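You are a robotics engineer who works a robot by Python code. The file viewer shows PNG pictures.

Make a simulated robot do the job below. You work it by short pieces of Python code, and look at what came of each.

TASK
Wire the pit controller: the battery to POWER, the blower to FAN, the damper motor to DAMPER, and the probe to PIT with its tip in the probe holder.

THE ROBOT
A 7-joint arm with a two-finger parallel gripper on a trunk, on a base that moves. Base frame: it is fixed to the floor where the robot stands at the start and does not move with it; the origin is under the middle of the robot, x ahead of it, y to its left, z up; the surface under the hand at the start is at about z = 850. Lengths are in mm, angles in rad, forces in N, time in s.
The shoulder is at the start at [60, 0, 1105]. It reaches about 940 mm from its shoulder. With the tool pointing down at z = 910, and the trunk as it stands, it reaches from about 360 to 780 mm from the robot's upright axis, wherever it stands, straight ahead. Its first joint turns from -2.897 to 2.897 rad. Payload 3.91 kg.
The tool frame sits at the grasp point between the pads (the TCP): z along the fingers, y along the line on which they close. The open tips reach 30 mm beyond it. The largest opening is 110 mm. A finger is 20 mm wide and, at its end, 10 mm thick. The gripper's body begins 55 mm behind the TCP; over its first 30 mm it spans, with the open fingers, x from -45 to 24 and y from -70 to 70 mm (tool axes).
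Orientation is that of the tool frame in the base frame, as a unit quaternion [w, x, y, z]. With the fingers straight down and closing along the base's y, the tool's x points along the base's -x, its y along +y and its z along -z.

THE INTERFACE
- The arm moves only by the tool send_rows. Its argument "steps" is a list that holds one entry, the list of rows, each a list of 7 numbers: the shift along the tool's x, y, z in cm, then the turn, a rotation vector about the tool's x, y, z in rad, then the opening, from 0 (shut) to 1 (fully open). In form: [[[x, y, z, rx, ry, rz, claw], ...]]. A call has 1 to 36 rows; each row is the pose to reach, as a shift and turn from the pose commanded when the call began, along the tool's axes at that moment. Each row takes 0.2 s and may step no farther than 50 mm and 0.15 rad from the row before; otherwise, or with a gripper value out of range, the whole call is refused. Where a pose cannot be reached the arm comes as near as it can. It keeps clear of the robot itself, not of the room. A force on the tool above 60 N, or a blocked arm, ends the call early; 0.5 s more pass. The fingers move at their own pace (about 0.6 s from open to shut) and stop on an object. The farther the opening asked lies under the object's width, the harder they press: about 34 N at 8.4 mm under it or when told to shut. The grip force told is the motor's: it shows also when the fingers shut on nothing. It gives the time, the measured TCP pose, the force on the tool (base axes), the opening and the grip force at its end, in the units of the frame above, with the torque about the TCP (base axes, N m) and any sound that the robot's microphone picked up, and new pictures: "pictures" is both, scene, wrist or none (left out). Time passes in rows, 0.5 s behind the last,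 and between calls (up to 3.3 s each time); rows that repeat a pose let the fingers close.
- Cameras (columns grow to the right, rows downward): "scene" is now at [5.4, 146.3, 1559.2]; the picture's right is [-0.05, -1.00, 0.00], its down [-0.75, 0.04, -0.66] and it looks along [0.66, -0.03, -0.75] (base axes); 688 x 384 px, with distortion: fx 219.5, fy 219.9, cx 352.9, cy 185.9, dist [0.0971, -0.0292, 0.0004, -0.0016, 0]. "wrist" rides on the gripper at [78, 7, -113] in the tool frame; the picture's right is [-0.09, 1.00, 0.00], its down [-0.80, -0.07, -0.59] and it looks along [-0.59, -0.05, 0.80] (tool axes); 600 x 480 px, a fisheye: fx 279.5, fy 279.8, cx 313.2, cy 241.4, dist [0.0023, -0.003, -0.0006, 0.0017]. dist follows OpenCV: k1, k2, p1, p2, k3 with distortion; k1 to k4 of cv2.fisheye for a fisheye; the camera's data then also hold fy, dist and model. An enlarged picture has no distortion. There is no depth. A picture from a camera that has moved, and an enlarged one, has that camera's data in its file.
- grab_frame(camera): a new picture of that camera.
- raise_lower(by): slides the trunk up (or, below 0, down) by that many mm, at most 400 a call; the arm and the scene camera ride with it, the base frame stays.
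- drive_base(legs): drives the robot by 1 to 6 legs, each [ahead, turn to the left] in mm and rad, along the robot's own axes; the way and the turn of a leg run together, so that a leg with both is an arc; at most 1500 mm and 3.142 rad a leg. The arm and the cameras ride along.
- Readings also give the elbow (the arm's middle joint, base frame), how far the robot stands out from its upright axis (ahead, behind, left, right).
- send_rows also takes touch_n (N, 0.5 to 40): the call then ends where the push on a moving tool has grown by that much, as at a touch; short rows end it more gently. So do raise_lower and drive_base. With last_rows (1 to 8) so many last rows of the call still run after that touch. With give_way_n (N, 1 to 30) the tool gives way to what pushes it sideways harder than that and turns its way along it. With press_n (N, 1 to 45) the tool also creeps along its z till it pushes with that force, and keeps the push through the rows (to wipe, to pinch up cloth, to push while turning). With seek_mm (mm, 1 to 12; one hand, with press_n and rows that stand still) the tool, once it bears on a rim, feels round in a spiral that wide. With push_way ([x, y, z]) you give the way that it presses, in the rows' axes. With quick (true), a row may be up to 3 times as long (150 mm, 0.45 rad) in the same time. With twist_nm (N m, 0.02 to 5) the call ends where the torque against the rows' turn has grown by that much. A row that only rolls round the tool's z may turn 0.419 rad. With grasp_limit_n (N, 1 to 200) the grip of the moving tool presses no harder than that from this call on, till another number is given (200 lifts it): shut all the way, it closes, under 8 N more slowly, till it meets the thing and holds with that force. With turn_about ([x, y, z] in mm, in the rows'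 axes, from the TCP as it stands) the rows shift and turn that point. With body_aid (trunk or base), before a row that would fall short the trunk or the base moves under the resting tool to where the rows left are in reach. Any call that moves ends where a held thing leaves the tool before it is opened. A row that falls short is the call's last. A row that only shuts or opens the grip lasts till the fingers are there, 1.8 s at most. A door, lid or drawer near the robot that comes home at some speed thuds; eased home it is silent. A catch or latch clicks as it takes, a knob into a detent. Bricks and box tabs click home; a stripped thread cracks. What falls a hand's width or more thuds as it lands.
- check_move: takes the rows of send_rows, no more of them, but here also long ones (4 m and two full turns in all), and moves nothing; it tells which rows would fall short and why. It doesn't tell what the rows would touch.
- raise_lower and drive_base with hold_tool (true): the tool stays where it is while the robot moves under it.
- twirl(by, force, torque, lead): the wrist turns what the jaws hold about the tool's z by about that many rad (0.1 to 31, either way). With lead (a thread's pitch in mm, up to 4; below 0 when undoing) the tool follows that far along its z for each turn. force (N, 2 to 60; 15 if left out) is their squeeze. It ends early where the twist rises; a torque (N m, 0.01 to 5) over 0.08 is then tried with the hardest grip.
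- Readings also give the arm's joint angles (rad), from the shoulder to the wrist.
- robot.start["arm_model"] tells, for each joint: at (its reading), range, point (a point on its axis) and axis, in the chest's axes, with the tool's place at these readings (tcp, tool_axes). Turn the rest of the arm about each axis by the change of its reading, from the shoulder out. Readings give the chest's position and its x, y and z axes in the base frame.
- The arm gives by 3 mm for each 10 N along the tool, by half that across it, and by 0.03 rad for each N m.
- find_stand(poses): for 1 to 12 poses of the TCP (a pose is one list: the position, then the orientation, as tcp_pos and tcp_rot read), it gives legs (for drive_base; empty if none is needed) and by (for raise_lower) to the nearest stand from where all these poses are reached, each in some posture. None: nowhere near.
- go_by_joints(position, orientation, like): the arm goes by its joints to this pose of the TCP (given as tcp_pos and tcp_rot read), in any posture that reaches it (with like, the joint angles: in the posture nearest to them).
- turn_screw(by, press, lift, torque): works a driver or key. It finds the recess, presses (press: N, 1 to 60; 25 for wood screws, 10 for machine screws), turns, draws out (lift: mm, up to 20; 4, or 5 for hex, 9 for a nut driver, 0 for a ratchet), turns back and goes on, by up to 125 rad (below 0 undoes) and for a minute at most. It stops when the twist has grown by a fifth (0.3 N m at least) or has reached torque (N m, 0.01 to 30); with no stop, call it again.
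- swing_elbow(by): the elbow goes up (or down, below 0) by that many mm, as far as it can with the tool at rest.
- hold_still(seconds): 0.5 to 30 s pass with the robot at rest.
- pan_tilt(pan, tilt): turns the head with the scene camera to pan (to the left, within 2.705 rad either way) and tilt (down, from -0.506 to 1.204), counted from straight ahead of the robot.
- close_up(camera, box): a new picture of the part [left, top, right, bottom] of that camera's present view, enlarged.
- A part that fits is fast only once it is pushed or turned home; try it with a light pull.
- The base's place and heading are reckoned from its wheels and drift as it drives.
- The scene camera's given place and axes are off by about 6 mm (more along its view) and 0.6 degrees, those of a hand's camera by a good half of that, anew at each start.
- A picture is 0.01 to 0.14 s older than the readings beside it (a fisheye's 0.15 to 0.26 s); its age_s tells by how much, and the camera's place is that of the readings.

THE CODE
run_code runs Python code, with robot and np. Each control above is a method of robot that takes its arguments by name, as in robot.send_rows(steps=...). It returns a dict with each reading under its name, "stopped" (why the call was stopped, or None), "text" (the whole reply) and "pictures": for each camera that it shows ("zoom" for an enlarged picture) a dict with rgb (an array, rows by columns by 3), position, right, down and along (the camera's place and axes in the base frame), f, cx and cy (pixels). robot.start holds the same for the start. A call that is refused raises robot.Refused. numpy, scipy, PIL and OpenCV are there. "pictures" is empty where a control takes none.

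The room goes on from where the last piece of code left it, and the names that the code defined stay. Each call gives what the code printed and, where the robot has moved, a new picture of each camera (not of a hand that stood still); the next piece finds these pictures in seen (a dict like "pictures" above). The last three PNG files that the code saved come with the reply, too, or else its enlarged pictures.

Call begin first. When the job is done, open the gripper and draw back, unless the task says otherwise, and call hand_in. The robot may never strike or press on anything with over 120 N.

Request:
begin()

```text
The code runs in /workdir/runs/start0.
t: 0.0
tcp_pos: [410.1, 210.4, 1182.7]
tcp_rot: [0.0, -0.001, 1.0, 0.001]
force: [0.4, -0.2, 0.7]
moment: [0.0, -0.01, 0.0]
finger_gap: 110.2
grasp_force: 0.1
joint angles: [-0.494, 0.084, 0.051, 1.866, -0.005, 1.194, 0.546]
elbow: [118.9, 34.0, 1483.4]
trunk travel left (down, up): [-550.0, 60.0]
robot x, y, heading: [-2.8, 2.5, -0.001]
stands out: [464.0, 250.0, 281.0, 258.0]
chest position: [-0.5, -0.4, 1106.0]
chest axes: [[1.0, 0.0, 0.0], [0.0, 1.0, -0.0001], [0.0, 0.0001, 1.0]]
head pan, tilt: [-0.047, 0.852]
at 0 s; pictures: scene, wrist
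```

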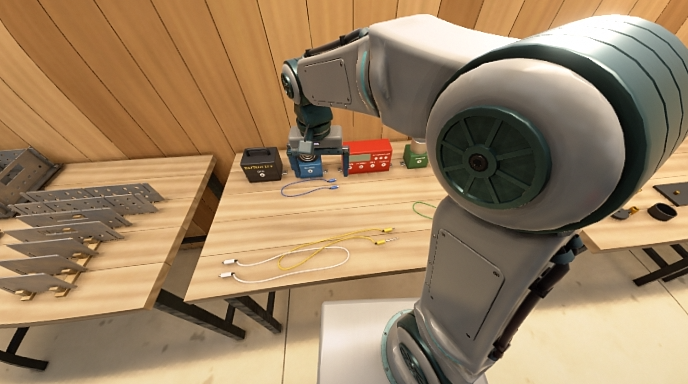

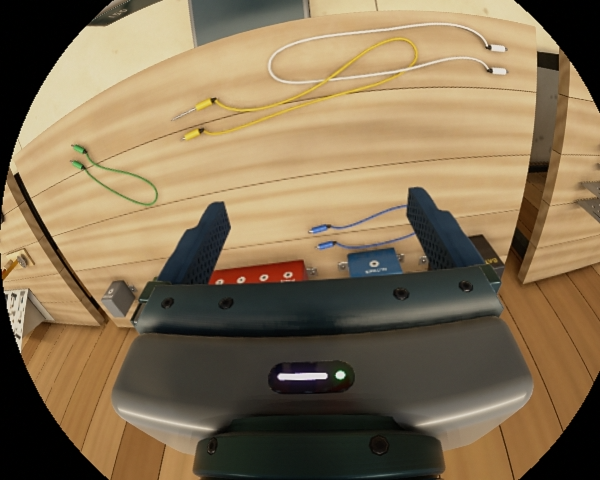

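```python
print({k:(v if k not in('pictures',) else list(v.keys())) for k,v in robot.start.items()})
from PIL import Image
def sv(p,name):
    Image.fromarray(p['rgb']).save(name)
r=robot.close_up(camera='scene',box=[230,125,450,215]); sv(r['pictures']['zoom'],'a.png')
print({k:v for k,v in r['pictures']['zoom'].items() if k!='rgb'}, r['pictures']['zoom']['rgb'].shape)
r=robot.close_up(camera='scene',box=[200,190,450,300]); sv(r['pictures']['zoom'],'b.png')
```

```text
{'stopped': None, 'text': 't: 0.0\ntcp_pos: [410.1, 210.4, 1182.7]\ntcp_rot: [0.0, -0.001, 1.0, 0.001]\nforce: [0.4, -0.2, 0.7]\nmoment: [0.0, -0.01, 0.0]\nfinger_gap: 110.2\ngrasp_force: 0.1\njoint angles: [-0.494, 0.084, 0.051, 1.866, -0.005, 1.194, 0.546]\nelbow: [118.9, 34.0, 1483.4]\ntrunk travel left (down, up): [-550.0, 60.0]\nrobot x, y, heading: [-2.8, 2.5, -0.001]\nstands out: [464.0, 250.0, 281.0, 258.0]\nchest position: [-0.5, -0.4, 1106.0]\nchest axes: [[1.0, 0.0, 0.0], [0.0, 1.0, -0.0001], [0.0, 0.0001, 1.0]]\nhead pan, tilt: [-0.047, 0.852]', 't': 0.0, 'tcp_pos': [410.1, 210.4, 1182.7], 'tcp_rot': [0.0, -0.001, 1.0, 0.001], 'force': [0.4, -0.2, 0.7], 'moment': [0.0, -0.01, 0.0], 'finger_gap': 110.2, 'grasp_force': 0.1, 'joint angles': [-0.494, 0.084, 0.051, 1.866, -0.005, 1.194, 0.546], 'elbow': [118.9, 34.0, 1483.4], 'trunk travel left (down, up)': [-550.0, 60.0], 'robot x, y, heading': [-2.8, 2.5, -0.001], 'stands out': [464.0, 250.0, 281.0, 258.0], 'chest position': [-0.5, -0.4, 1106.0], 'chest axes': [[1.0, 0.0, 0.0], [0.0, 1.0, -0.0001], [0.0, 0.0001, 1.0]], 'head pan, tilt': [-0.047, 0.852], 'pictures': ['scene', 'wrist'], 'arm_model': {'at': [-0.49393, 0.08308, 0.05044, 1.86541, -0.00454, 1.19328, 0.54594], 'range': [[-2.86234, 2.86234], [-1.46608, 2.05949], [-2.56563, 2.56563], [0.03491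, 2.56563], [-2.86234, 2.86234], [-2.00713, 2.00713], [-3.00197, 3.00197]], 'point': [[60.0, -0.1, -159.9], [60.0, -0.1, 0.1], [68.3, 4.3, 113.7], [120.0, 34.3, 375.6], [220.9, 95.4, 369.5], [410.0, 210.3, 281.8], [410.0, 210.3, 211.8]], 'axis': [[0.0, 0.0001, -1.0], [-0.4742, 0.8804, 0.0001], [0.0731, 0.0392, 0.9966], [-0.5178, 0.8555, 0.0043], [0.7945, 0.4827, -0.3686], [-0.5192, 0.8546, 0.0001], [0.0001, 0.0001, -1.0]], 'slides': [False, False, False, False, False, False, False], 'tcp': [410.0, 210.3, 76.8], 'tool_axes': [[-1.0, 0.0, -0.0001], [0.0, 1.0, 0.0001], [0.0001, 0.0001, -1.0]]}}
{'position': array([   5.4,  146.3, 1559.2]), 'right': array([-4.800e-02, -9.988e-01,  1.000e-04]), 'down': array([-0.7518,  0.036 , -0.6585]), 'along': array([ 0.6577, -0.0317, -0.7526]), 'f': 702.3, 'cx': 382.0, 'cy': 241.2, 'age_s': 0.031} (382, 688, 3)
at 0 s; pictures: a.png, b.png
```

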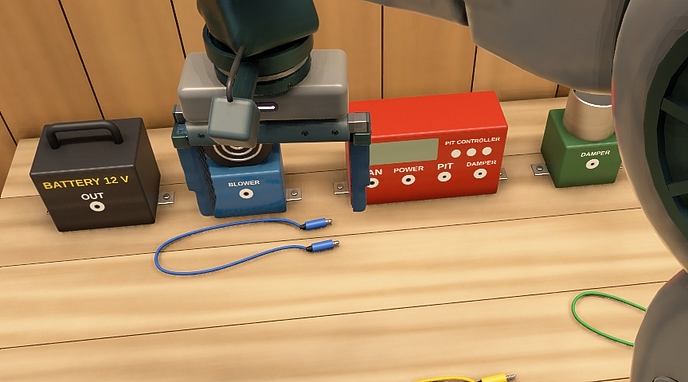

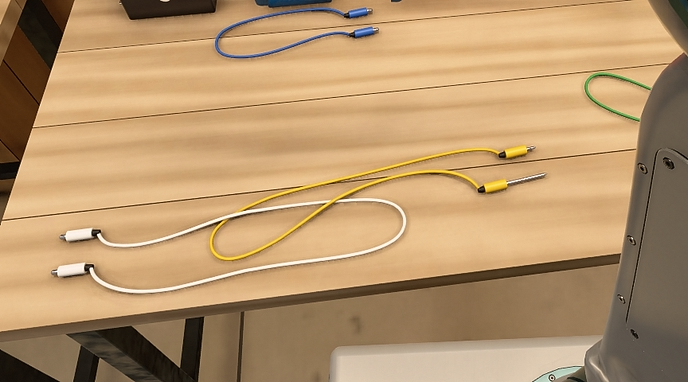

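```python
import cv2
from scipy.spatial.transform import Rotation as Ro
np.set_printoptions(precision=3,suppress=True)
print({k:v for k,v in robot.start['pictures']['wrist'].items() if k!='rgb'})
print({k:v for k,v in robot.start['pictures']['scene'].items() if k!='rgb'})
def ray(p,u,v):
    if p.get('dist') is not None:
        K=np.array([[p['f'],0,p['cx']],[0,p.get('fy',p['f']),p['cy']],[0,0,1.]])
        pt=np.array([[[u,v]]],float); d=np.array(p['dist'],float)
        if 'fish' in str(p.get('model','')): x,y=cv2.fisheye.undistortPoints(pt,K,d)[0,0]
        else: x,y=cv2.undistortPointsIter(pt,K,d,None,None,(3,100,1e-9))[0,0]
    else:
        x=(u-p['cx'])/p['f']; y=(v-p['cy'])/p['f']
    d=np.array(p['right'])*x+np.array(p['down'])*y+np.array(p['along'])
    return np.array(p['position'],float),d/np.linalg.norm(d)
def onz(p,u,v,z):
    o,d=ray(p,u,v); return o+d*(z-o[2])/d[2]
def onplane(p,u,v,p0,n):
    o,d=ray(p,u,v); return o+d*np.dot(np.array(p0)-o,n)/np.dot(d,n)
def proj(p,X):
    X=np.array(X,float)-p['position']; c=np.array([X@p['right'],X@p['down'],X@p['along']])
    if p.get('dist') is not None:
        K=np.array([[p['f'],0,p['cx']],[0,p.get('fy',p['f']),p['cy']],[0,0,1.]]); d=np.array(p['dist'],float)
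        if 'fish' in str(p.get('model','')): return cv2.fisheye.projectPoints(c.reshape(1,1,3),np.zeros(3),np.zeros(3),K,d)[0].ravel()
        return cv2.projectPoints(c.reshape(1,1,3),np.zeros(3),np.zeros(3),K,d)[0].ravel()
    return np.array([p['cx']+p['f']*c[0]/c[2],p['cy']+p['f']*c[1]/c[2]])
def tri(obs):
    A=np.zeros((3,3));b=np.zeros(3);R=[]
    for p,u,v in obs:
        o,d=ray(p,u,v);M=np.eye(3)-np.outer(d,d);A+=M;b+=M@o;R.append((o,M))
    X=np.linalg.solve(A,b);return X,[round(float(np.linalg.norm(M@(X-o))),2) for o,M in R]
def zoom(cam,box,name=None):
    p=robot.close_up(camera=cam,box=[int(x) for x in box])['pictures']['zoom']
    if name: sv(p,name)
    return p
S0=robot.start['pictures']['scene'];W0=robot.start['pictures']['wrist']
for n,(u,v) in dict(batt=(265,181),blow=(307,178),ctrl=(370,172),damp=(416,168),wh1=(229,262),wh2=(226,275),ye1=(387,230),ye2=(380,242),bl1=(331,181),bl2=(333,187),tl=(185,301),tr=(430,270),bk=(236,153)).items():
    print(n,onz(S0,u,v,850))
z1=zoom('wrist',[40,80,260,240],'a.png')
z2=zoom('wrist',[60,200,330,350],'b.png')
z3=zoom('wrist',[250,0,540,150],'c.png')
```

```text
{'position': array([ 330.7,  218.2, 1294. ]), 'right': array([ 0.086,  0.996, -0.002]), 'down': array([ 0.801, -0.068,  0.595]), 'along': array([ 0.593, -0.053, -0.804]), 'f': 279.5, 'cx': 313.2, 'cy': 241.4, 'fy': 279.8, 'dist': array([ 0.002, -0.003, -0.001,  0.002]), 'model': 'fisheye', 'age_s': 0.174}
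{'position': array([   5.4,  146.3, 1559.2]), 'right': array([-0.048, -0.999,  0.   ]), 'down': array([-0.752,  0.036, -0.658]), 'along': array([ 0.658, -0.032, -0.753]), 'f': 219.5, 'cx': 352.9, 'cy': 185.9, 'fy': 219.9, 'dist': array([ 0.097, -0.029,  0.   , -0.002,  0.   ]), 'model': 'radial', 'age_s': 0.031}
batt [671.367 493.21  850.   ]
blow [681.047 316.32  850.   ]
ctrl [705.086  34.833 850.   ]
damp [ 720.112 -177.993  850.   ]
wh1 [321.181 528.127 850.   ]
wh2 [280.739 523.443 850.   ]
ye1 [406.899   2.75  850.   ]
ye2 [361.358  34.345 850.   ]
bl1 [658.151 210.694 850.   ]
bl2 [623.025 201.58  850.   ]
tl [216.768 610.775 850.   ]
tr [ 261.022 -110.594  850.   ]
bk [860.921 665.181 850.   ]
at 0 s; pictures: a.png, b.png, c.png
```

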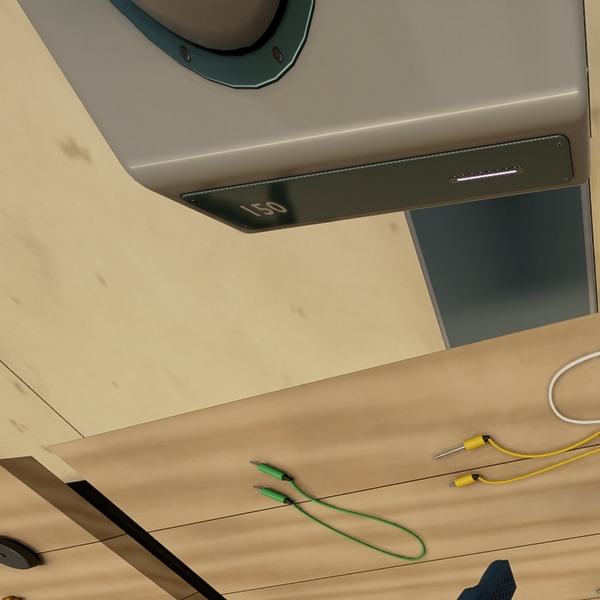

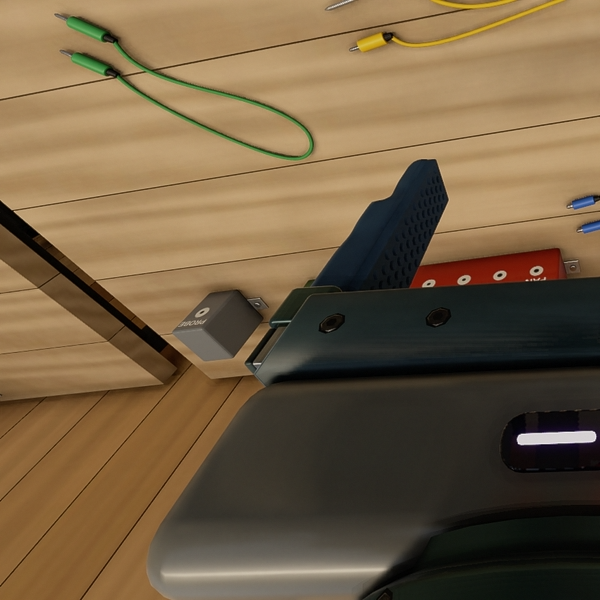

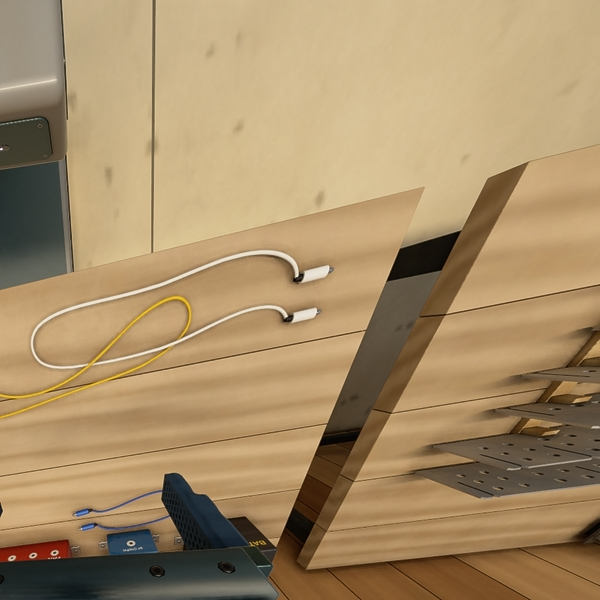

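```python
R0=np.diag([-1.,1,-1])
def RR(yaw=0,tilt=0,roll=0):
    return Ro.from_euler('z',yaw,degrees=True).as_matrix()@Ro.from_euler('x',roll,degrees=True).as_matrix()@Ro.from_euler('y',-tilt,degrees=True).as_matrix()@R0
def q2R(q): return Ro.from_quat([q[1],q[2],q[3],q[0]]).as_matrix()
def R2q(R):
    q=Ro.from_matrix(R).as_quat(); return [float(q[3]),float(q[0]),float(q[1]),float(q[2])]
class St: pass
st=St(); st.r=robot.start; st.claw=1.0
def pose():
    return np.array(st.r['tcp_pos'],float),q2R(st.r['tcp_rot'])
st.cp,st.cR=pose()   # commanded pose
def show(r=None):
    r=r or st.r
    print('t',r['t'],'pos',r['tcp_pos'],'rot',r['tcp_rot'],'F',r['force'],'M',r['moment'],'gap',r['finger_gap'],'gf',r['grasp_force'],'stop',r['stopped'])
    extra=[l for l in r['text'].split('\n') if not l.startswith(('t:','tcp_','force:','moment','finger_gap','grasp_force','joint angles','elbow','trunk travel','robot x','stands out','chest','head pan'))]
    if extra: print('   ',extra)
def resync():
    st.cp,st.cR=pose()
def mkrows(wps,step=30,rstep=0.12,claw=None,p0=None,Rb=None):
    p0=st.cp if p0 is None else p0; Rb=st.cR if Rb is None else Rb
    out=[];p,R=p0,Rb
    for w in wps:
        p1=np.array(w[0],float);R1=R if w[1] is None else w[1]
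        rv=Ro.from_matrix(R.T@R1).as_rotvec()
        n=max(1,int(np.ceil(max(np.linalg.norm(p1-p)/step,np.linalg.norm(rv)/rstep)-1e-9)))
        for i in range(1,n+1):
            out.append((p+(p1-p)*i/n,R@Ro.from_rotvec(rv*i/n).as_matrix()))
        p,R=p1,R1
    return out
def rel(ps,claw):
    return [[float(x) for x in list(st.cR.T@(p-st.cp)/10)+list(Ro.from_matrix(st.cR.T@R).as_rotvec())+[claw]] for p,R in ps]
def path(wps,step=30,rstep=0.12,claw=None,hold=0,quiet=False,**kw):
    if claw is not None: st.claw=claw
    ps=mkrows(wps,step,rstep); ps+= [ps[-1]]*hold
    while ps:
        # keep the turn of one call well under pi
        k=0
        while k<min(36,len(ps)) and np.linalg.norm(Ro.from_matrix(st.cR.T@ps[k][1]).as_rotvec())<2.5: k+=1
        ch,ps=ps[:k],ps[k:]
        st.r=robot.send_rows(steps=[rel(ch,st.claw)],**kw)
        p,R=pose()
        if st.r['stopped'] or 'press_n' in kw or 'give_way_n' in kw:
            resync(); break
        st.cp,st.cR=ch[-1]
        e=np.linalg.norm(p-st.cp); er=np.linalg.norm(Ro.from_matrix(R.T@st.cR).as_rotvec())
        if e>5 or er>0.04:
            print('!! off by',e,er); break
    if not quiet: show()
    return st.r
def goto(p,R=None,**kw): return path([(p,R)],**kw)
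def grip(mm,n=2,**kw):
    return path([(st.cp,st.cR)],claw=mm/110.,hold=n-1,**kw)
def check(wps):
    ps=[(np.array(w[0],float),w[1]) for w in wps]
    print(robot.check_move(steps=[rel(ps,st.claw)])['text'])
def snap(cam='wrist',name=None):
    r=robot.grab_frame(camera=cam); p=r['pictures'][cam]
    p['tp'],p['tR']=pose()
    if name: sv(p,name)
    return p
check([((520,100,1050),RR(0,35))])
goto((520,100,1050),RR(0,35))
print(st.r['joint angles'],st.r['elbow'])
```

```text
every row is in reach
t 2.1 pos [519.9, 99.1, 1047.5] rot [0.301, 0.001, 0.954, -0.003] F [-0.5, 0.3, 0.5] M [0.04, -0.02, -0.01] gap 110.2 gf 0.0 stop None
    ["joints allow a turn about the tool's z of: [4.014, -4.538]"]
[-0.661, 0.218, -0.41, 2.283, -0.862, 0.108, 1.124] [159.0, 57.5, 1472.0]
at 2 s; pictures: scene, wrist
```

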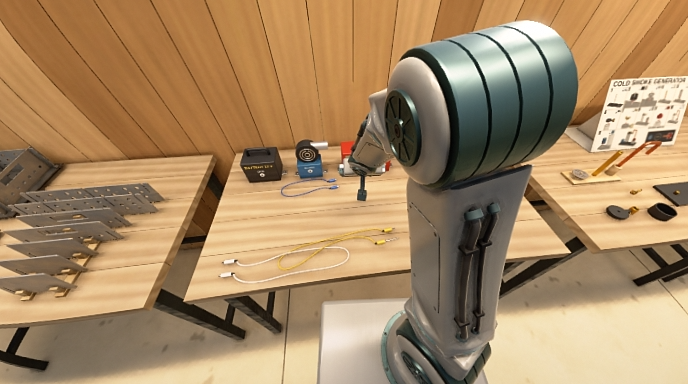

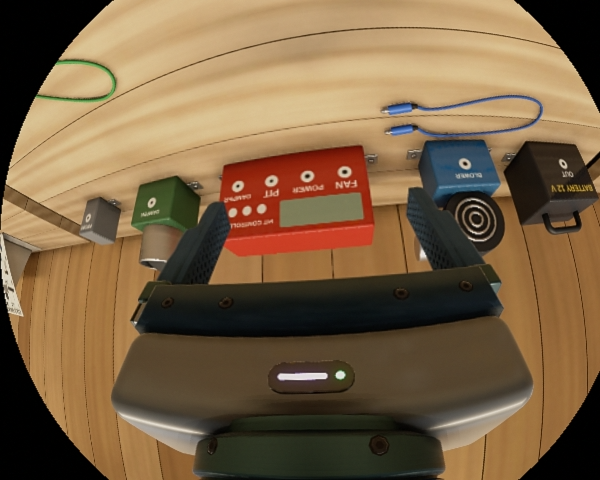

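```python
r=robot.hold_still(seconds=0.5); st.r=r; show()
V={}
V['a']=snap()
def zs(box,name=None):
    p=zoom('wrist',box,name); p['tp'],p['tR']=pose(); return p
V['a1']=zs([220,125,380,253],'a.png')
V['a2']=zs([380,80,590,248],'b.png')
V['a3']=zs([70,150,220,270],'c.png')
for k in ['a1','a2','a3']: print({a:b for a,b in V[k].items() if a not in('rgb','tR')},V[k]['rgb'].shape)
```

```text
t 2.6 pos [520.0, 99.4, 1047.9] rot [0.301, 0.002, 0.954, -0.004] F [0.3, 0.8, -0.1] M [-0.03, 0.01, 0.03] gap 110.2 gf 0.1 stop None
    ['mean force: [-0.28, 0.21, -0.25]']
{'position': array([ 390. ,  107.1, 1095.5]), 'right': array([0.075, 0.996, 0.046]), 'down': array([ 0.313, -0.068,  0.947]), 'along': array([ 0.947, -0.057, -0.317]), 'f': 955.4, 'cx': 352.2, 'cy': 499.1, 'age_s': 0.177, 'tp': array([ 520. ,   99.4, 1047.9])} (600, 600, 3)
{'position': array([ 390. ,  107.1, 1095.5]), 'right': array([0.075, 0.996, 0.046]), 'down': array([ 0.313, -0.068,  0.947]), 'along': array([ 0.947, -0.057, -0.317]), 'f': 275.1, 'cx': 9.8, 'cy': 589.8, 'age_s': 0.177, 'tp': array([ 520. ,   99.4, 1047.9])} (600, 600, 3)
{'position': array([ 390. ,  107.1, 1095.5]), 'right': array([0.075, 0.996, 0.046]), 'down': array([ 0.313, -0.068,  0.947]), 'along': array([ 0.947, -0.057, -0.317]), 'f': 662.7, 'cx': 830.3, 'cy': 409.3, 'age_s': 0.177, 'tp': array([ 520. ,   99.4, 1047.9])} (600, 600, 3)
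at 3 s; pictures: scene, wrist, a.png, b.png, c.png
```

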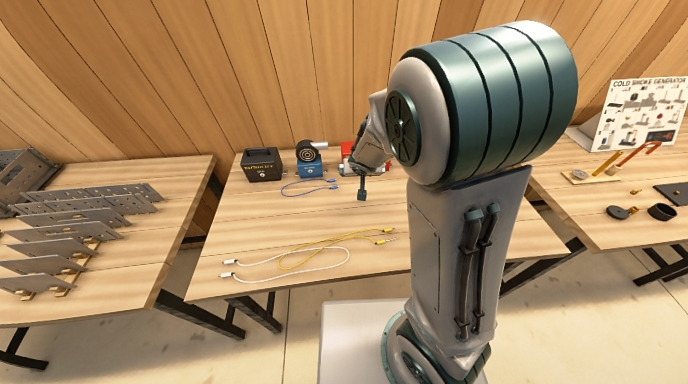

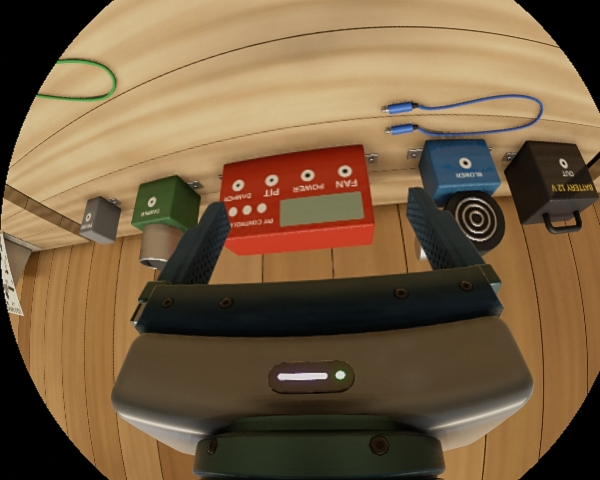

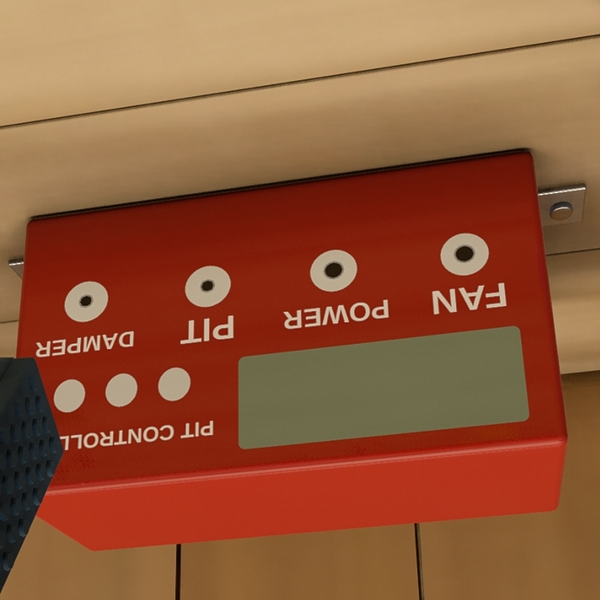

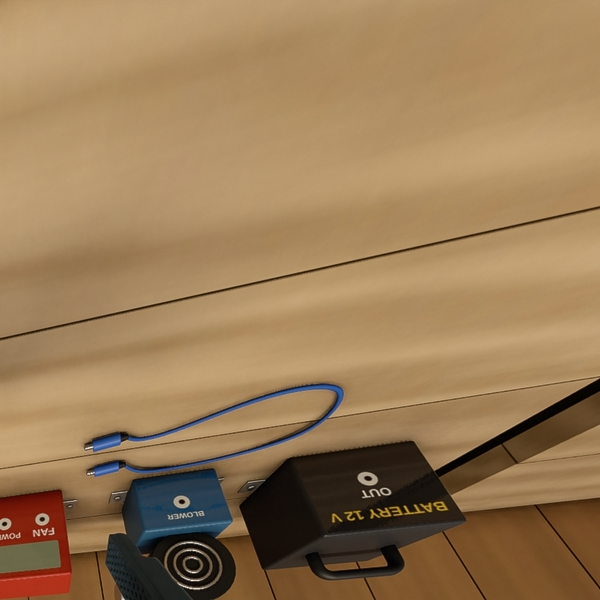

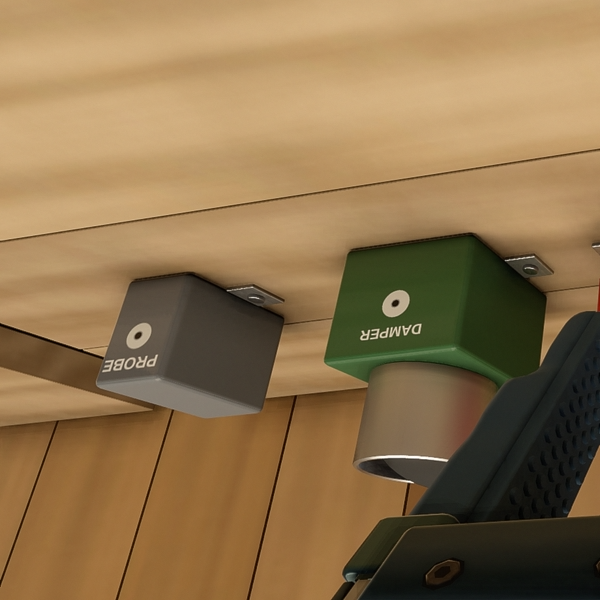

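```python
print(tri([(V['a1'],464,254),(W0,287,275.5)]))
goto((540,-150,1020),RR(0,35),hold=2)
V['b']=snap()
V['b1']=zs([330,100,520,252],'a.png')
V['b2']=zs([140,100,330,252],'b.png')
print(st.r['joint angles'])
```

```text
(array([699.646, 134.401, 899.424]), [0.07, 0.07])
t 5.1 pos [539.1, -148.6, 1020.2] rot [0.301, 0.002, 0.954, -0.004] F [0.7, 0.7, 0.1] M [0.0, -0.04, 0.01] gap 110.2 gf 0.1 stop None
    ['mean force: [0.0, 0.13, 0.02]', "joints allow a turn about the tool's z of: [4.712, -3.84]"]
[1.049, 0.431, 0.771, 2.199, -0.991, 0.082, 0.559]
at 5 s; pictures: scene, wrist, a.png, b.png
```

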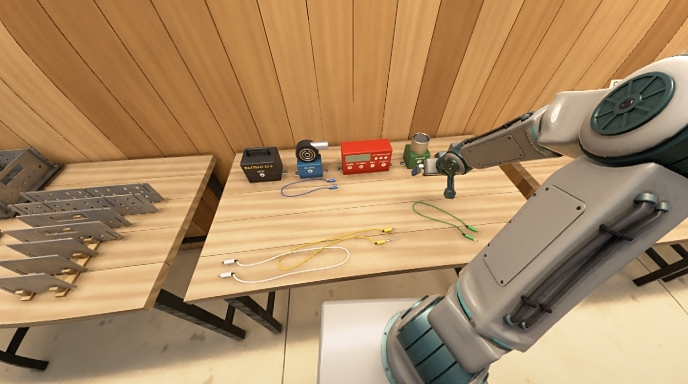

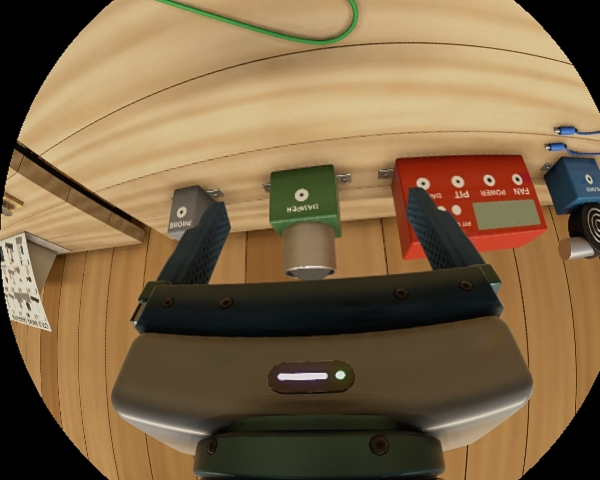

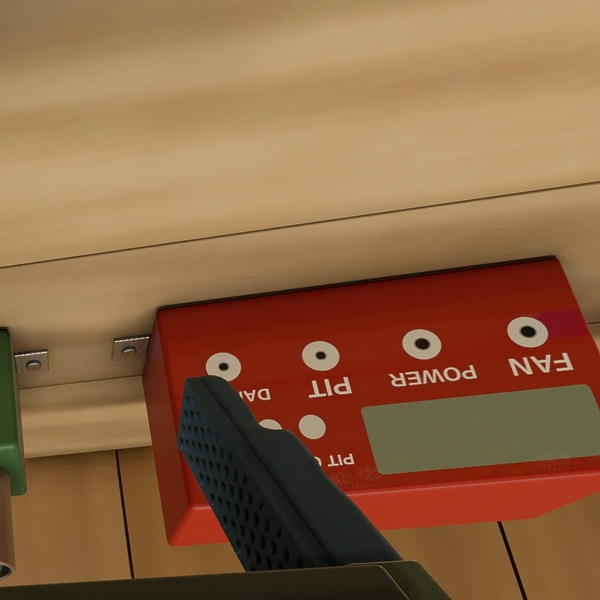

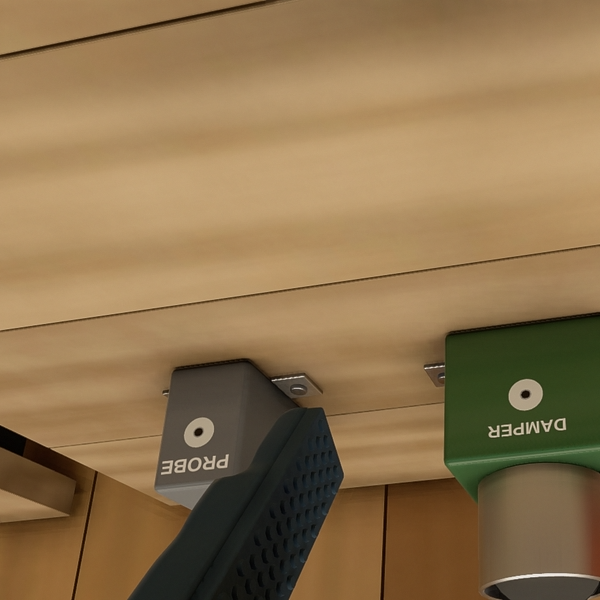

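```python
SK={}
for n,o in dict(FAN=[(V['a1'],464,254),(V['b1'],528,332)],POWER=[(V['a1'],333,270),(V['b1'],422,344)],PIT=[(V['a1'],208,286),(V['b1'],320,355)],DAMPER=[(V['a1'],86,301),(V['b1'],224,367)],
   damp=[(V['a3'],396,303),(V['b2'],526,394)],probe=[(V['a3'],139,335),(V['b2'],198,432)],blow=[(V['a2'],181,501),(W0,375,264)],batt=[(V['a2'],367,479),(z1 and S0,262.6,174.5)]).items():
    SK[n],e=tri(o); print(n,SK[n],e)
S1=snap('scene')
s1=zoom('scene',[225,125,455,215],'a.png')
s2=zoom('scene',[255,222,370,286],'b.png')
s3=zoom('scene',[365,190,490,260],'c.png')
```

```text
FAN [705.408 134.961 895.776] [0.05, 0.05]
POWER [709.639  84.919 895.457] [0.09, 0.09]
PIT [714.767  35.117 894.597] [0.13, 0.13]
DAMPER [718.023 -14.84  895.219] [0.15, 0.15]
damp [ 732.459 -175.176  893.918] [0.11, 0.11]
probe [ 750.574 -363.528  891.982] [0.36, 0.36]
blow [691.213 305.708 894.026] [1.13, 1.13]
batt [661.475 484.255 903.67 ] [2.74, 2.74]
at 5 s; pictures: a.png, b.png, c.png
```

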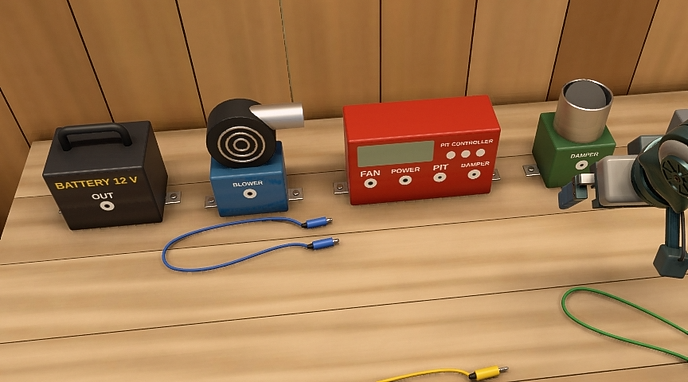

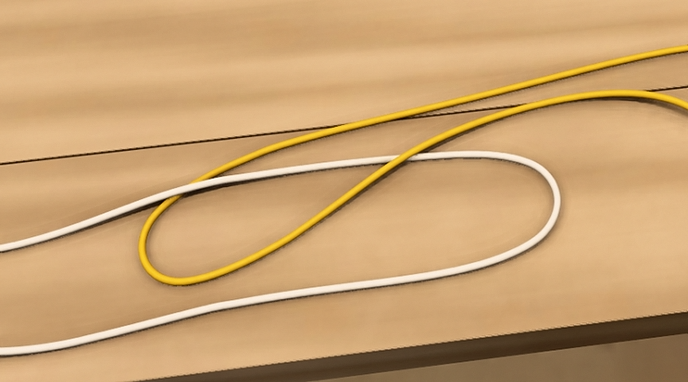

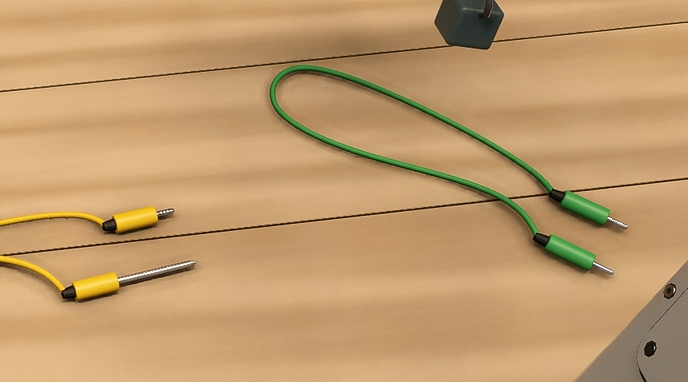

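```python
SK['batt']=np.array([668,488,895.])
OBS=[]
def ring(p,uv,rad):
    im=p['rgb'].astype(float); m=im.min(2); mx=im.max(2)
    h,w=m.shape; u,v=uv
    yy,xx=np.mgrid[:h,:w]; near=(xx-u)**2+(yy-v)**2<(2.2*rad)**2
    if near.sum()<50: return None
    hi=np.percentile(m[near],93); lo=np.percentile(m[near],30)
    if hi-lo<30: return None
    b=(m>(hi+lo)/2).astype(np.uint8)
    cs,hier=cv2.findContours(b,cv2.RETR_CCOMP,cv2.CHAIN_APPROX_NONE)
    best=None
    for c,hh in zip(cs,hier[0]):
        if hh[3]!=-1 or hh[2]==-1 or len(c)<30: continue
        e=cv2.fitEllipse(c); A=np.pi*e[1][0]*e[1][1]/4
        if abs(cv2.contourArea(c)/A-1)>0.02: continue
        if not(0.65*rad<max(e[1])/2<1.7*rad): continue
        P=c[:,0,:]-np.array(e[0]); a=np.radians(e[2]); q=np.stack([(P[:,0]*np.cos(a)+P[:,1]*np.sin(a))/(e[1][0]/2),(-P[:,0]*np.sin(a)+P[:,1]*np.cos(a))/(e[1][1]/2)],1)
        if np.std(np.linalg.norm(q,axis=1))>0.035: continue
        d=np.hypot(e[0][0]-u,e[0][1]-v)
        if d<2.2*rad and(best is None or d<best[0]): best=(d,e)
    return None if best is None else best[1]
def survey(names=None):
    w=snap(); got=[]
    for n,X in SK.items():
        if names and n not in names: continue
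        d=X-w['position']; 
        if d@w['along']/np.linalg.norm(d)<np.cos(np.radians(48)): continue
        u,v=proj(w,X)
        if v>270 or v<50 or u<50 or u>550: continue
        z=zs([u-45,v-45,u+45,v+45])
        uv=proj(z,X); rad=8.5*z['f']/(d@z['along'])
        e=ring(z,uv,rad)
        if e is None: continue
        o={k:z[k] for k in z if k!='rgb'}; OBS.append((n,o,e[0][0],e[0][1],e)); got.append((n,np.round(np.array(e[0])-uv,1).tolist()))
    print(got)
survey()
for p,R in [((590,-300,990),RR(-10,30)),((560,-220,1000),RR(-50,25)),((570,-150,1000),RR(45,25)),((600,0,990),RR(0,20))]:
    goto(p,R,hold=3); survey()
```

```text
[('FAN', [-1.0, -0.3]), ('POWER', [-1.1, -0.0]), ('PIT', [0.6, 0.5]), ('damp', [-1.8, 1.6]), ('probe', [1.2, 1.1])]
t 7.0 pos [587.8, -301.5, 989.3] rot [0.259, 0.085, 0.962, -0.022] F [-0.4, 0.3, -0.5] M [0.0, 0.02, -0.03] gap 110.2 gf 0.1 stop None
    ['mean force: [-0.19, -0.36, -0.18]', "joints allow a turn about the tool's z of: [4.363, -3.491]"]
[('damp', [-1.7, 0.3]), ('probe', [10.8, 1.2])]
t 8.9 pos [557.5, -220.6, 999.9] rot [0.198, 0.413, 0.884, -0.093] F [-0.4, 0.7, -0.6] M [0.04, 0.03, 0.01] gap 110.2 gf 0.1 stop None
    ['mean force: [-0.19, -0.17, -0.18]', "joints allow a turn about the tool's z of: [3.491, -4.538]"]
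[('damp', [-22.9, 0.9]), ('probe', [-16.1, -1.5])]
t 12.4 pos [570.0, -151.2, 999.3] rot [0.202, -0.373, 0.902, 0.083] F [0.0, -0.4, 0.4] M [-0.03, 0.0, 0.01] gap 110.2 gf 0.1 stop None
    ['mean force: [-0.41, -0.1, -0.09]', "joints allow a turn about the tool's z of: [4.887, -2.618]"]
[('FAN', [19.7, -2.7]), ('POWER', [22.6, -3.4]), ('PIT', [28.9, -3.0]), ('DAMPER', [28.3, -6.1]), ('damp', [36.5, -6.4])]
t 14.6 pos [601.8, -0.9, 990.5] rot [0.174, 0.0, 0.985, -0.001] F [0.1, 0.2, 0.0] M [-0.01, -0.03, 0.0] gap 110.2 gf 0.2 stop None
    ['mean force: [0.07, -0.24, -0.28]', "joints allow a turn about the tool's z of: [4.014, -4.014]"]
[('PIT', [15.6, -10.0]), ('DAMPER', [14.0, -10.6]), ('probe', [4.0, -5.4])]
at 15 s; pictures: scene, wrist, 052_zoom.png, 053_zoom.png, 054_zoom.png
```

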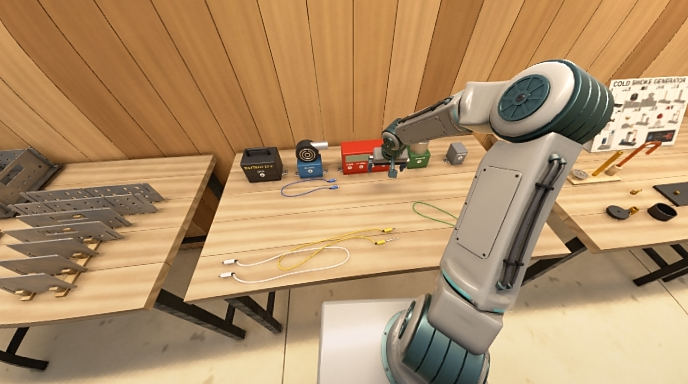

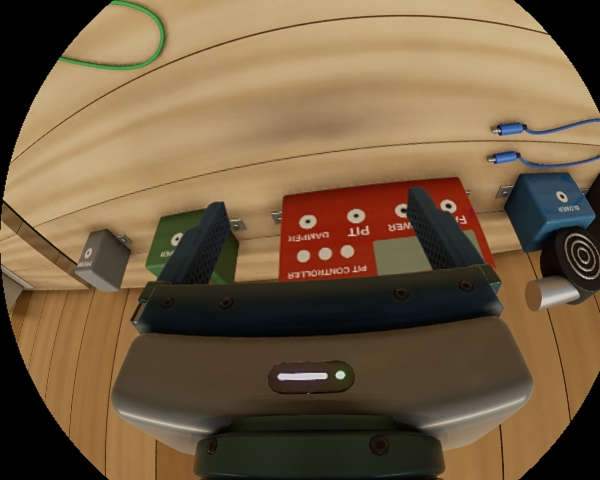

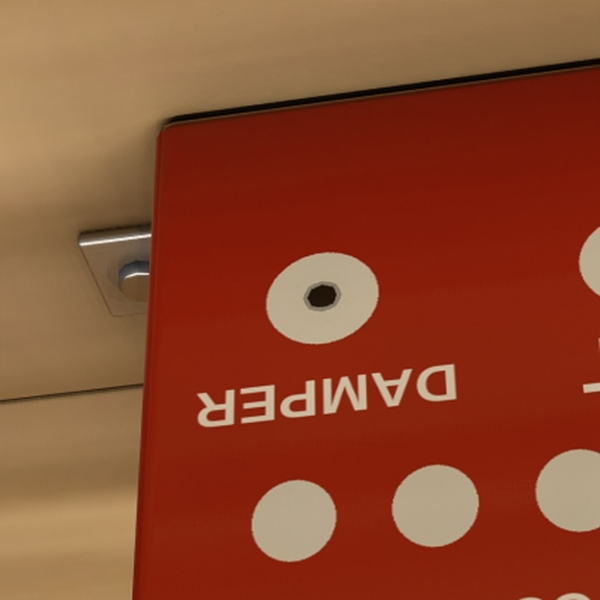

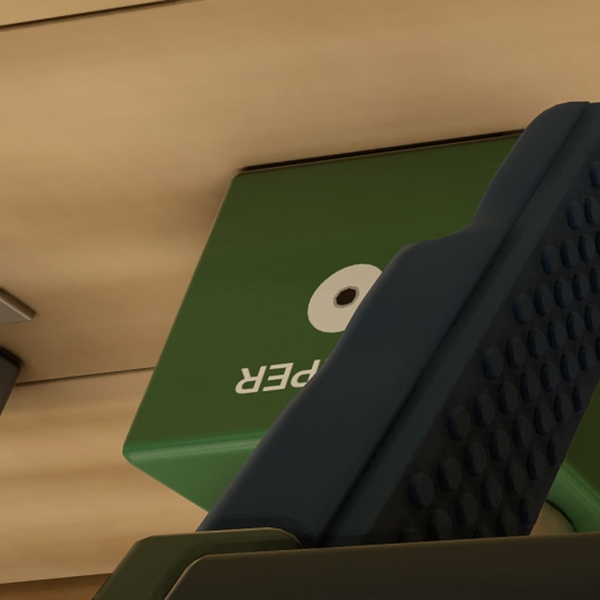

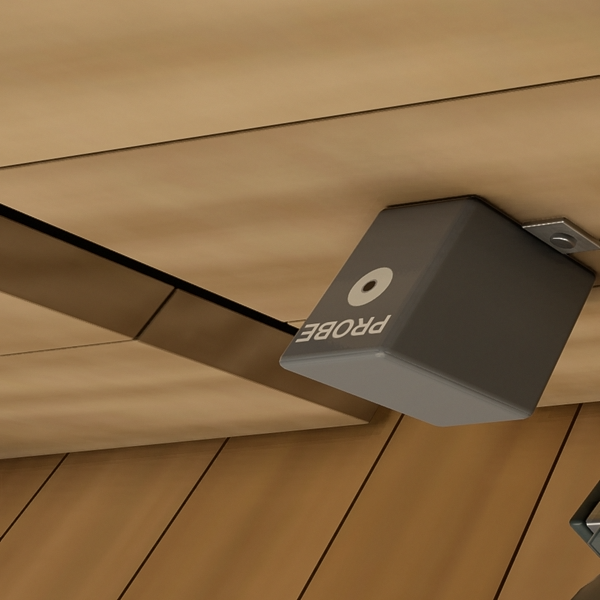

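```python
for p,R in [((580,60,990),RR(0,40)),((560,170,1010),RR(-45,30)),((550,220,1010),RR(30,30)),((560,310,1000),RR(5,30)),((540,470,1000),RR(5,30)),((540,400,1020),RR(-40,25)),((540,390,1020),RR(55,25))]:
    goto(p,R,hold=3,quiet=True); print(st.r['tcp_pos'],st.r['stopped']); survey()
from scipy.optimize import least_squares
names=list(SK)
def camcorr(p,c):
    M=np.stack([p['right'],p['down'],p['along']],1); U,_,Vt=np.linalg.svd(M); M=U@Vt
    M2=M@Ro.from_rotvec(c[3:6]).as_matrix()
    q=dict(p); q['position']=np.array(p['position'])+M@c[:3]; q['right'],q['down'],q['along']=M2.T
    return q
def res(x):
    r=[]
    for n,p,u,v,e in OBS:
        q=camcorr(p,x); X=x[6+3*names.index(n):9+3*names.index(n)]
        r+=list((proj(q,X)-[u,v])/q['f']*((X-q['position'])@q['along']))
    return np.r_[r,x[:3]/4*0.2,x[3:6]/0.007*0.2]
x0=np.r_[np.zeros(6),np.concatenate([SK[n] for n in names])]
s=least_squares(res,x0,x_scale=np.r_[np.ones(3),np.ones(3)*.003,np.ones(24)])
print(s.x[:3],s.x[3:6]*1000,np.std(s.fun[:-6]),np.abs(s.fun[:-6]).max())
cov=np.linalg.inv(s.jac.T@s.jac)*np.var(s.fun[:-6]); print(np.sqrt(np.diag(cov))[:9])
for i,n in enumerate(names): print(n,s.x[6+3*i:9+3*i],sum(o[0]==n for o in OBS))
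```

```text
[578.6, 59.8, 991.4] None
[('FAN', [4.9, -6.6]), ('POWER', [4.4, -5.7]), ('PIT', [2.8, -3.5]), ('DAMPER', [1.8, -4.8]), ('damp', [-1.0, -1.1]), ('blow', [3.8, 2.1])]
[558.4, 169.6, 1007.1] None
[('FAN', [-24.7, -1.7]), ('POWER', [-21.6, -0.7]), ('PIT', [-21.6, 1.7]), ('DAMPER', [-16.3, 0.2]), ('damp', [-12.5, 3.4])]
[550.0, 218.1, 1009.3] None
[('FAN', [19.8, -13.5]), ('POWER', [17.3, -11.3]), ('PIT', [12.6, -9.8]), ('blow', [15.1, -4.3])]
[559.3, 308.7, 1000.2] None
[('FAN', [-4.2, -8.6]), ('POWER', [-4.6, -7.1]), ('PIT', [-7.4, -5.3]), ('DAMPER', [-4.7, -5.5]), ('blow', [-8.5, 0.7]), ('batt', [31.7, 15.7])]
[540.2, 468.8, 998.0] None
[('FAN', [7.2, -8.7]), ('blow', [2.8, -4.5]), ('batt', [74.3, 13.7])]
[541.6, 399.1, 1018.5] None
[('FAN', [-8.6, -0.6]), ('blow', [-19.7, 10.3]), ('batt', [44.4, -6.8])]
[540.0, 389.9, 1017.8] None
[('blow', [19.0, -11.2]), ('batt', [48.4, 30.5])]
[-3.165 -1.682 -4.207] [ 6.19   2.664 -2.377] 0.7392478041780697 2.291268186123357
[0.659 1.95  0.806 0.002 0.001 0.001 0.403 0.482 2.033]
FAN [699.595 133.889 892.084] 8
POWER [702.808  83.42  892.679] 6
PIT [707.093  34.044 892.769] 7
DAMPER [710.725 -15.642 893.042] 5
damp [ 725.849 -175.932  891.814] 6
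probe [ 744.195 -362.872  890.109] 4
blow [684.734 303.083 892.533] 6
batt [669.293 498.073 892.161] 4
at 30 s; pictures: scene, wrist, 095_zoom.png, 098_zoom.png, 099_zoom.png
```

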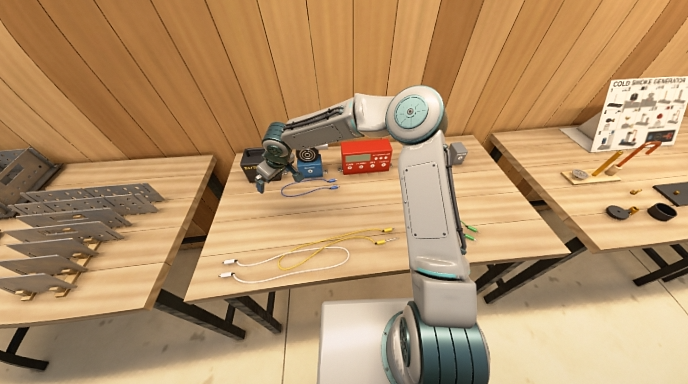

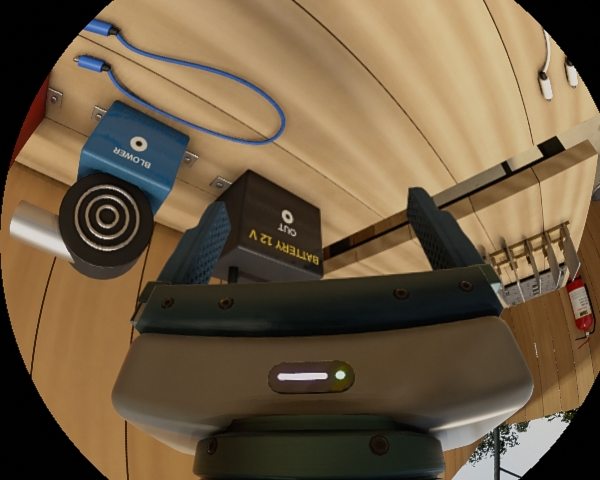

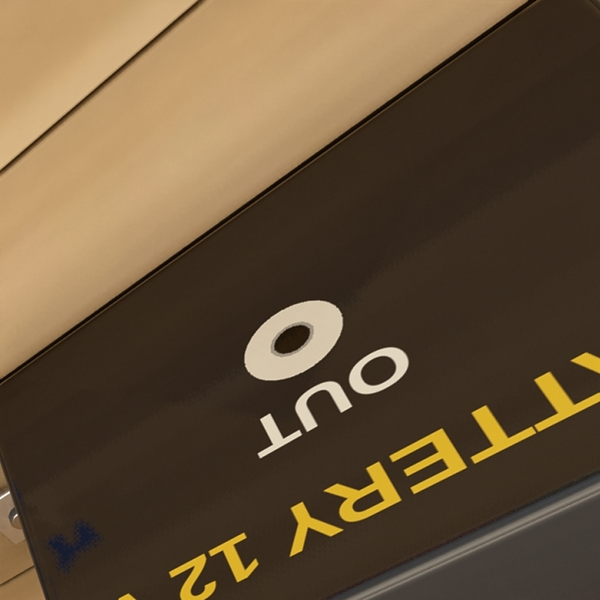

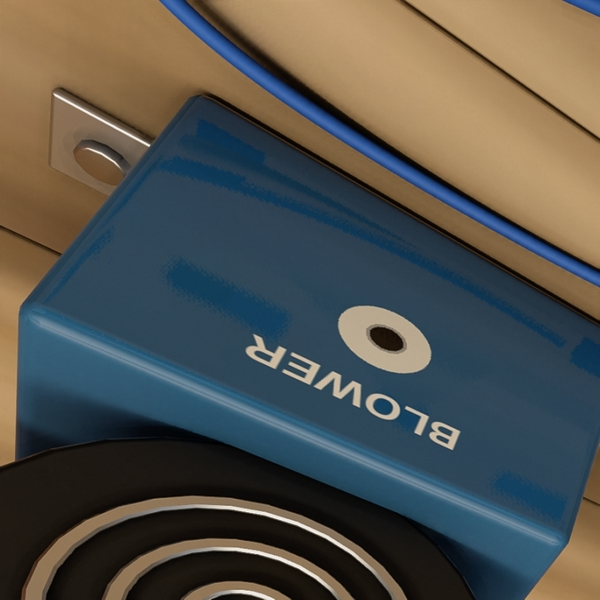

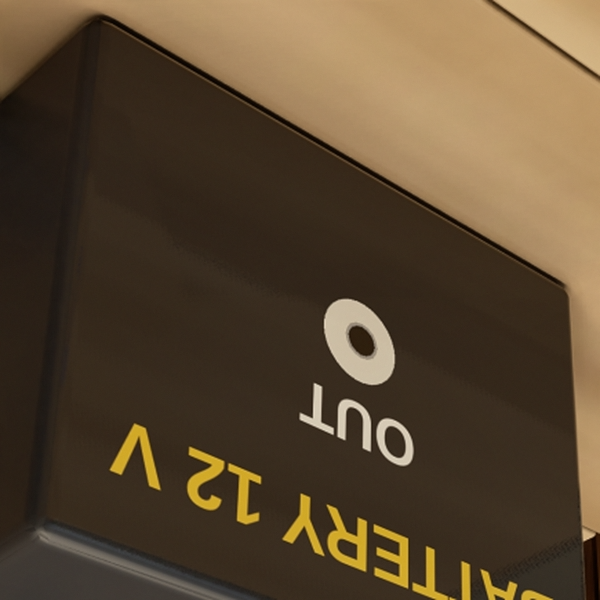

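```python
def viewids():
    keys=[];ids=[]
    for o in OBS:
        k=tuple(np.round(o[1]['position'],1))
        if k not in keys: keys.append(k)
        ids.append(keys.index(k))
    return ids,len(keys)
def fit(sp=0.5,sr=0.002,sm=0.08,intr=True,pr=True):
    ids,nv=viewids(); N=len(names)
    def res(x):
        r=[]; k=x[6:8]; P=x[8:8+3*N].reshape(N,3); E=x[8+3*N:].reshape(nv,6)
        for (n,p,u,v,e),i in zip(OBS,ids):
            q=camcorr(p,x[:6]+E[i]); X=P[names.index(n)]
            a=np.array([(u-q['cx'])/q['f'],(v-q['cy'])/q['f']]); a=a*(1+k[0]+k[1]*np.arctan(np.linalg.norm(a))**2)
            D=X-q['position']; c=np.array([D@q['right'],D@q['down'],D@q['along']])
            r+=list((c[:2]-a*c[2])/sm)
        return np.r_[r,x[:3]/4,x[3:6]/0.007,k/(0.02 if intr else 1e-6),(E[:,:3]/sp).ravel(),(E[:,3:]/sr).ravel()]
    x0=np.r_[np.zeros(8),np.concatenate([SK[n] for n in names]),np.zeros(nv*6)]
    s=least_squares(res,x0,x_scale='jac')
    cov=np.linalg.inv(s.jac.T@s.jac); sd=np.sqrt(np.diag(cov))
    E=s.x[8+3*N:].reshape(nv,6)
    if pr:
        print('cam',s.x[:3],s.x[3:6]*1000,'k',s.x[6:8]*1000,'sd',sd[:3],sd[3:8]*1000,'cost',s.cost*2,'n',len(OBS)*2,'img rms',np.std(s.fun[:len(OBS)*2])*sm)
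        print('E rms',E[:,:3].std(0),E[:,3:].std(0)*1000)
        for i,n in enumerate(names): print(n,s.x[8+3*i:11+3*i],sd[8+3*i:11+3*i])
    return s
s=fit(intr=False); s=fit(); print(s.x[8+24:].reshape(-1,6)*[1,1,1,1000,1000,1000])
for n,p,u,v,e in OBS[:8]: print(n,p['tp'],p['tR'].T@(p['position']-p['tp']),p['tR'].T@p['along'])
```

```text
cam [-1.9   -1.612 -4.322] [ 5.845 -0.652 -2.942] k [ 0. -0.] sd [0.432 1.729 0.947] [1.338 1.362 1.02  0.001 0.001] cost 45.13482144250511 n 92 img rms 0.02414729959456651
E rms [0.428 0.229 0.402] [0.979 1.759 1.01 ]
FAN [698.477 133.788 893.042] [0.465 0.61  2.003]
POWER [702.771  83.837 892.942] [0.457 0.619 2.002]
PIT [707.077  34.1   892.886] [0.472 0.619 2.004]
DAMPER [711.326 -15.882 892.775] [0.517 0.612 2.014]
damp [ 724.949 -175.59   892.61 ] [0.785 0.529 2.068]
probe [ 739.412 -359.516  893.038] [1.369 0.733 2.076]
blow [684.322 303.126 893.138] [0.531 0.562 2.035]
batt [667.062 497.278 893.92 ] [0.869 0.484 2.102]
cam [-2.042 -2.246 -2.733] [ 6.52  -0.318 -2.977] k [ 3.853 -0.932] sd [0.445 1.76  1.384] [1.386 1.371 1.021 2.668 1.182] cost 40.97436638050833 n 92 img rms 0.022028234720830372
E rms [0.4   0.225 0.396] [0.994 1.726 0.877]
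FAN [698.631 133.842 892.01 ] [0.476 0.611 2.076]
POWER [702.975  83.913 891.879] [0.474 0.624 2.079]
PIT [707.338  34.185 891.79 ] [0.494 0.629 2.085]
DAMPER [711.655 -15.846 891.645] [0.542 0.623 2.098]
damp [ 725.324 -175.633  891.484] [0.811 0.55  2.144]
probe [ 739.958 -359.767  891.852] [1.42  0.75  2.156]
blow [684.497 303.146 892.099] [0.541 0.562 2.108]
batt [667.213 497.229 892.918] [0.875 0.485 2.164]
[[ 0.65  -0.235  0.309  0.845  2.343  0.2  ]
 [ 0.295 -0.271 -0.141  1.822  1.511  1.371]
 [ 0.025  0.368 -0.297 -1.624 -0.347  1.332]
 [-0.341 -0.    -0.646 -0.1    0.185 -0.808]
 [-0.929 -0.265  0.558  1.134 -2.552 -0.973]
 [ 0.302 -0.114  0.103  0.261 -0.794  0.571]
 [ 0.046  0.256  0.14  -0.635  0.481  0.732]
 [ 0.085  0.246 -0.628 -0.699 -0.329 -0.028]
 [ 0.336 -0.276  0.431  1.019  2.7   -0.218]
 [-0.336  0.045 -0.073 -0.323 -3.187 -1.653]
 [-0.298 -0.019 -0.296  0.168 -1.221 -0.405]
 [ 0.133  0.23   0.497 -1.336  1.183 -0.363]]
FAN [ 539.1 -148.6 1020.2] [  79.781    4.382 -113.951] [-0.593 -0.051  0.803]
POWER [ 539.1 -148.6 1020.2] [  79.781    4.382 -113.951] [-0.593 -0.051  0.803]
PIT [ 539.1 -148.6 1020.2] [  79.781    4.382 -113.951] [-0.593 -0.051  0.803]
damp [ 539.1 -148.6 1020.2] [  79.781    4.382 -113.951] [-0.593 -0.051  0.803]
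probe [ 539.1 -148.6 1020.2] [  79.781    4.382 -113.951] [-0.593 -0.051  0.803]
damp [ 587.8 -301.5  989.3] [  78.666    7.205 -112.814] [-0.595 -0.053  0.802]
probe [ 587.8 -301.5  989.3] [  78.666    7.205 -112.814] [-0.595 -0.053  0.802]
damp [ 557.5 -220.6  999.9] [  78.161    5.883 -112.879] [-0.591 -0.053  0.805]
at 30 s; pictures: none, as the robot has not moved
```

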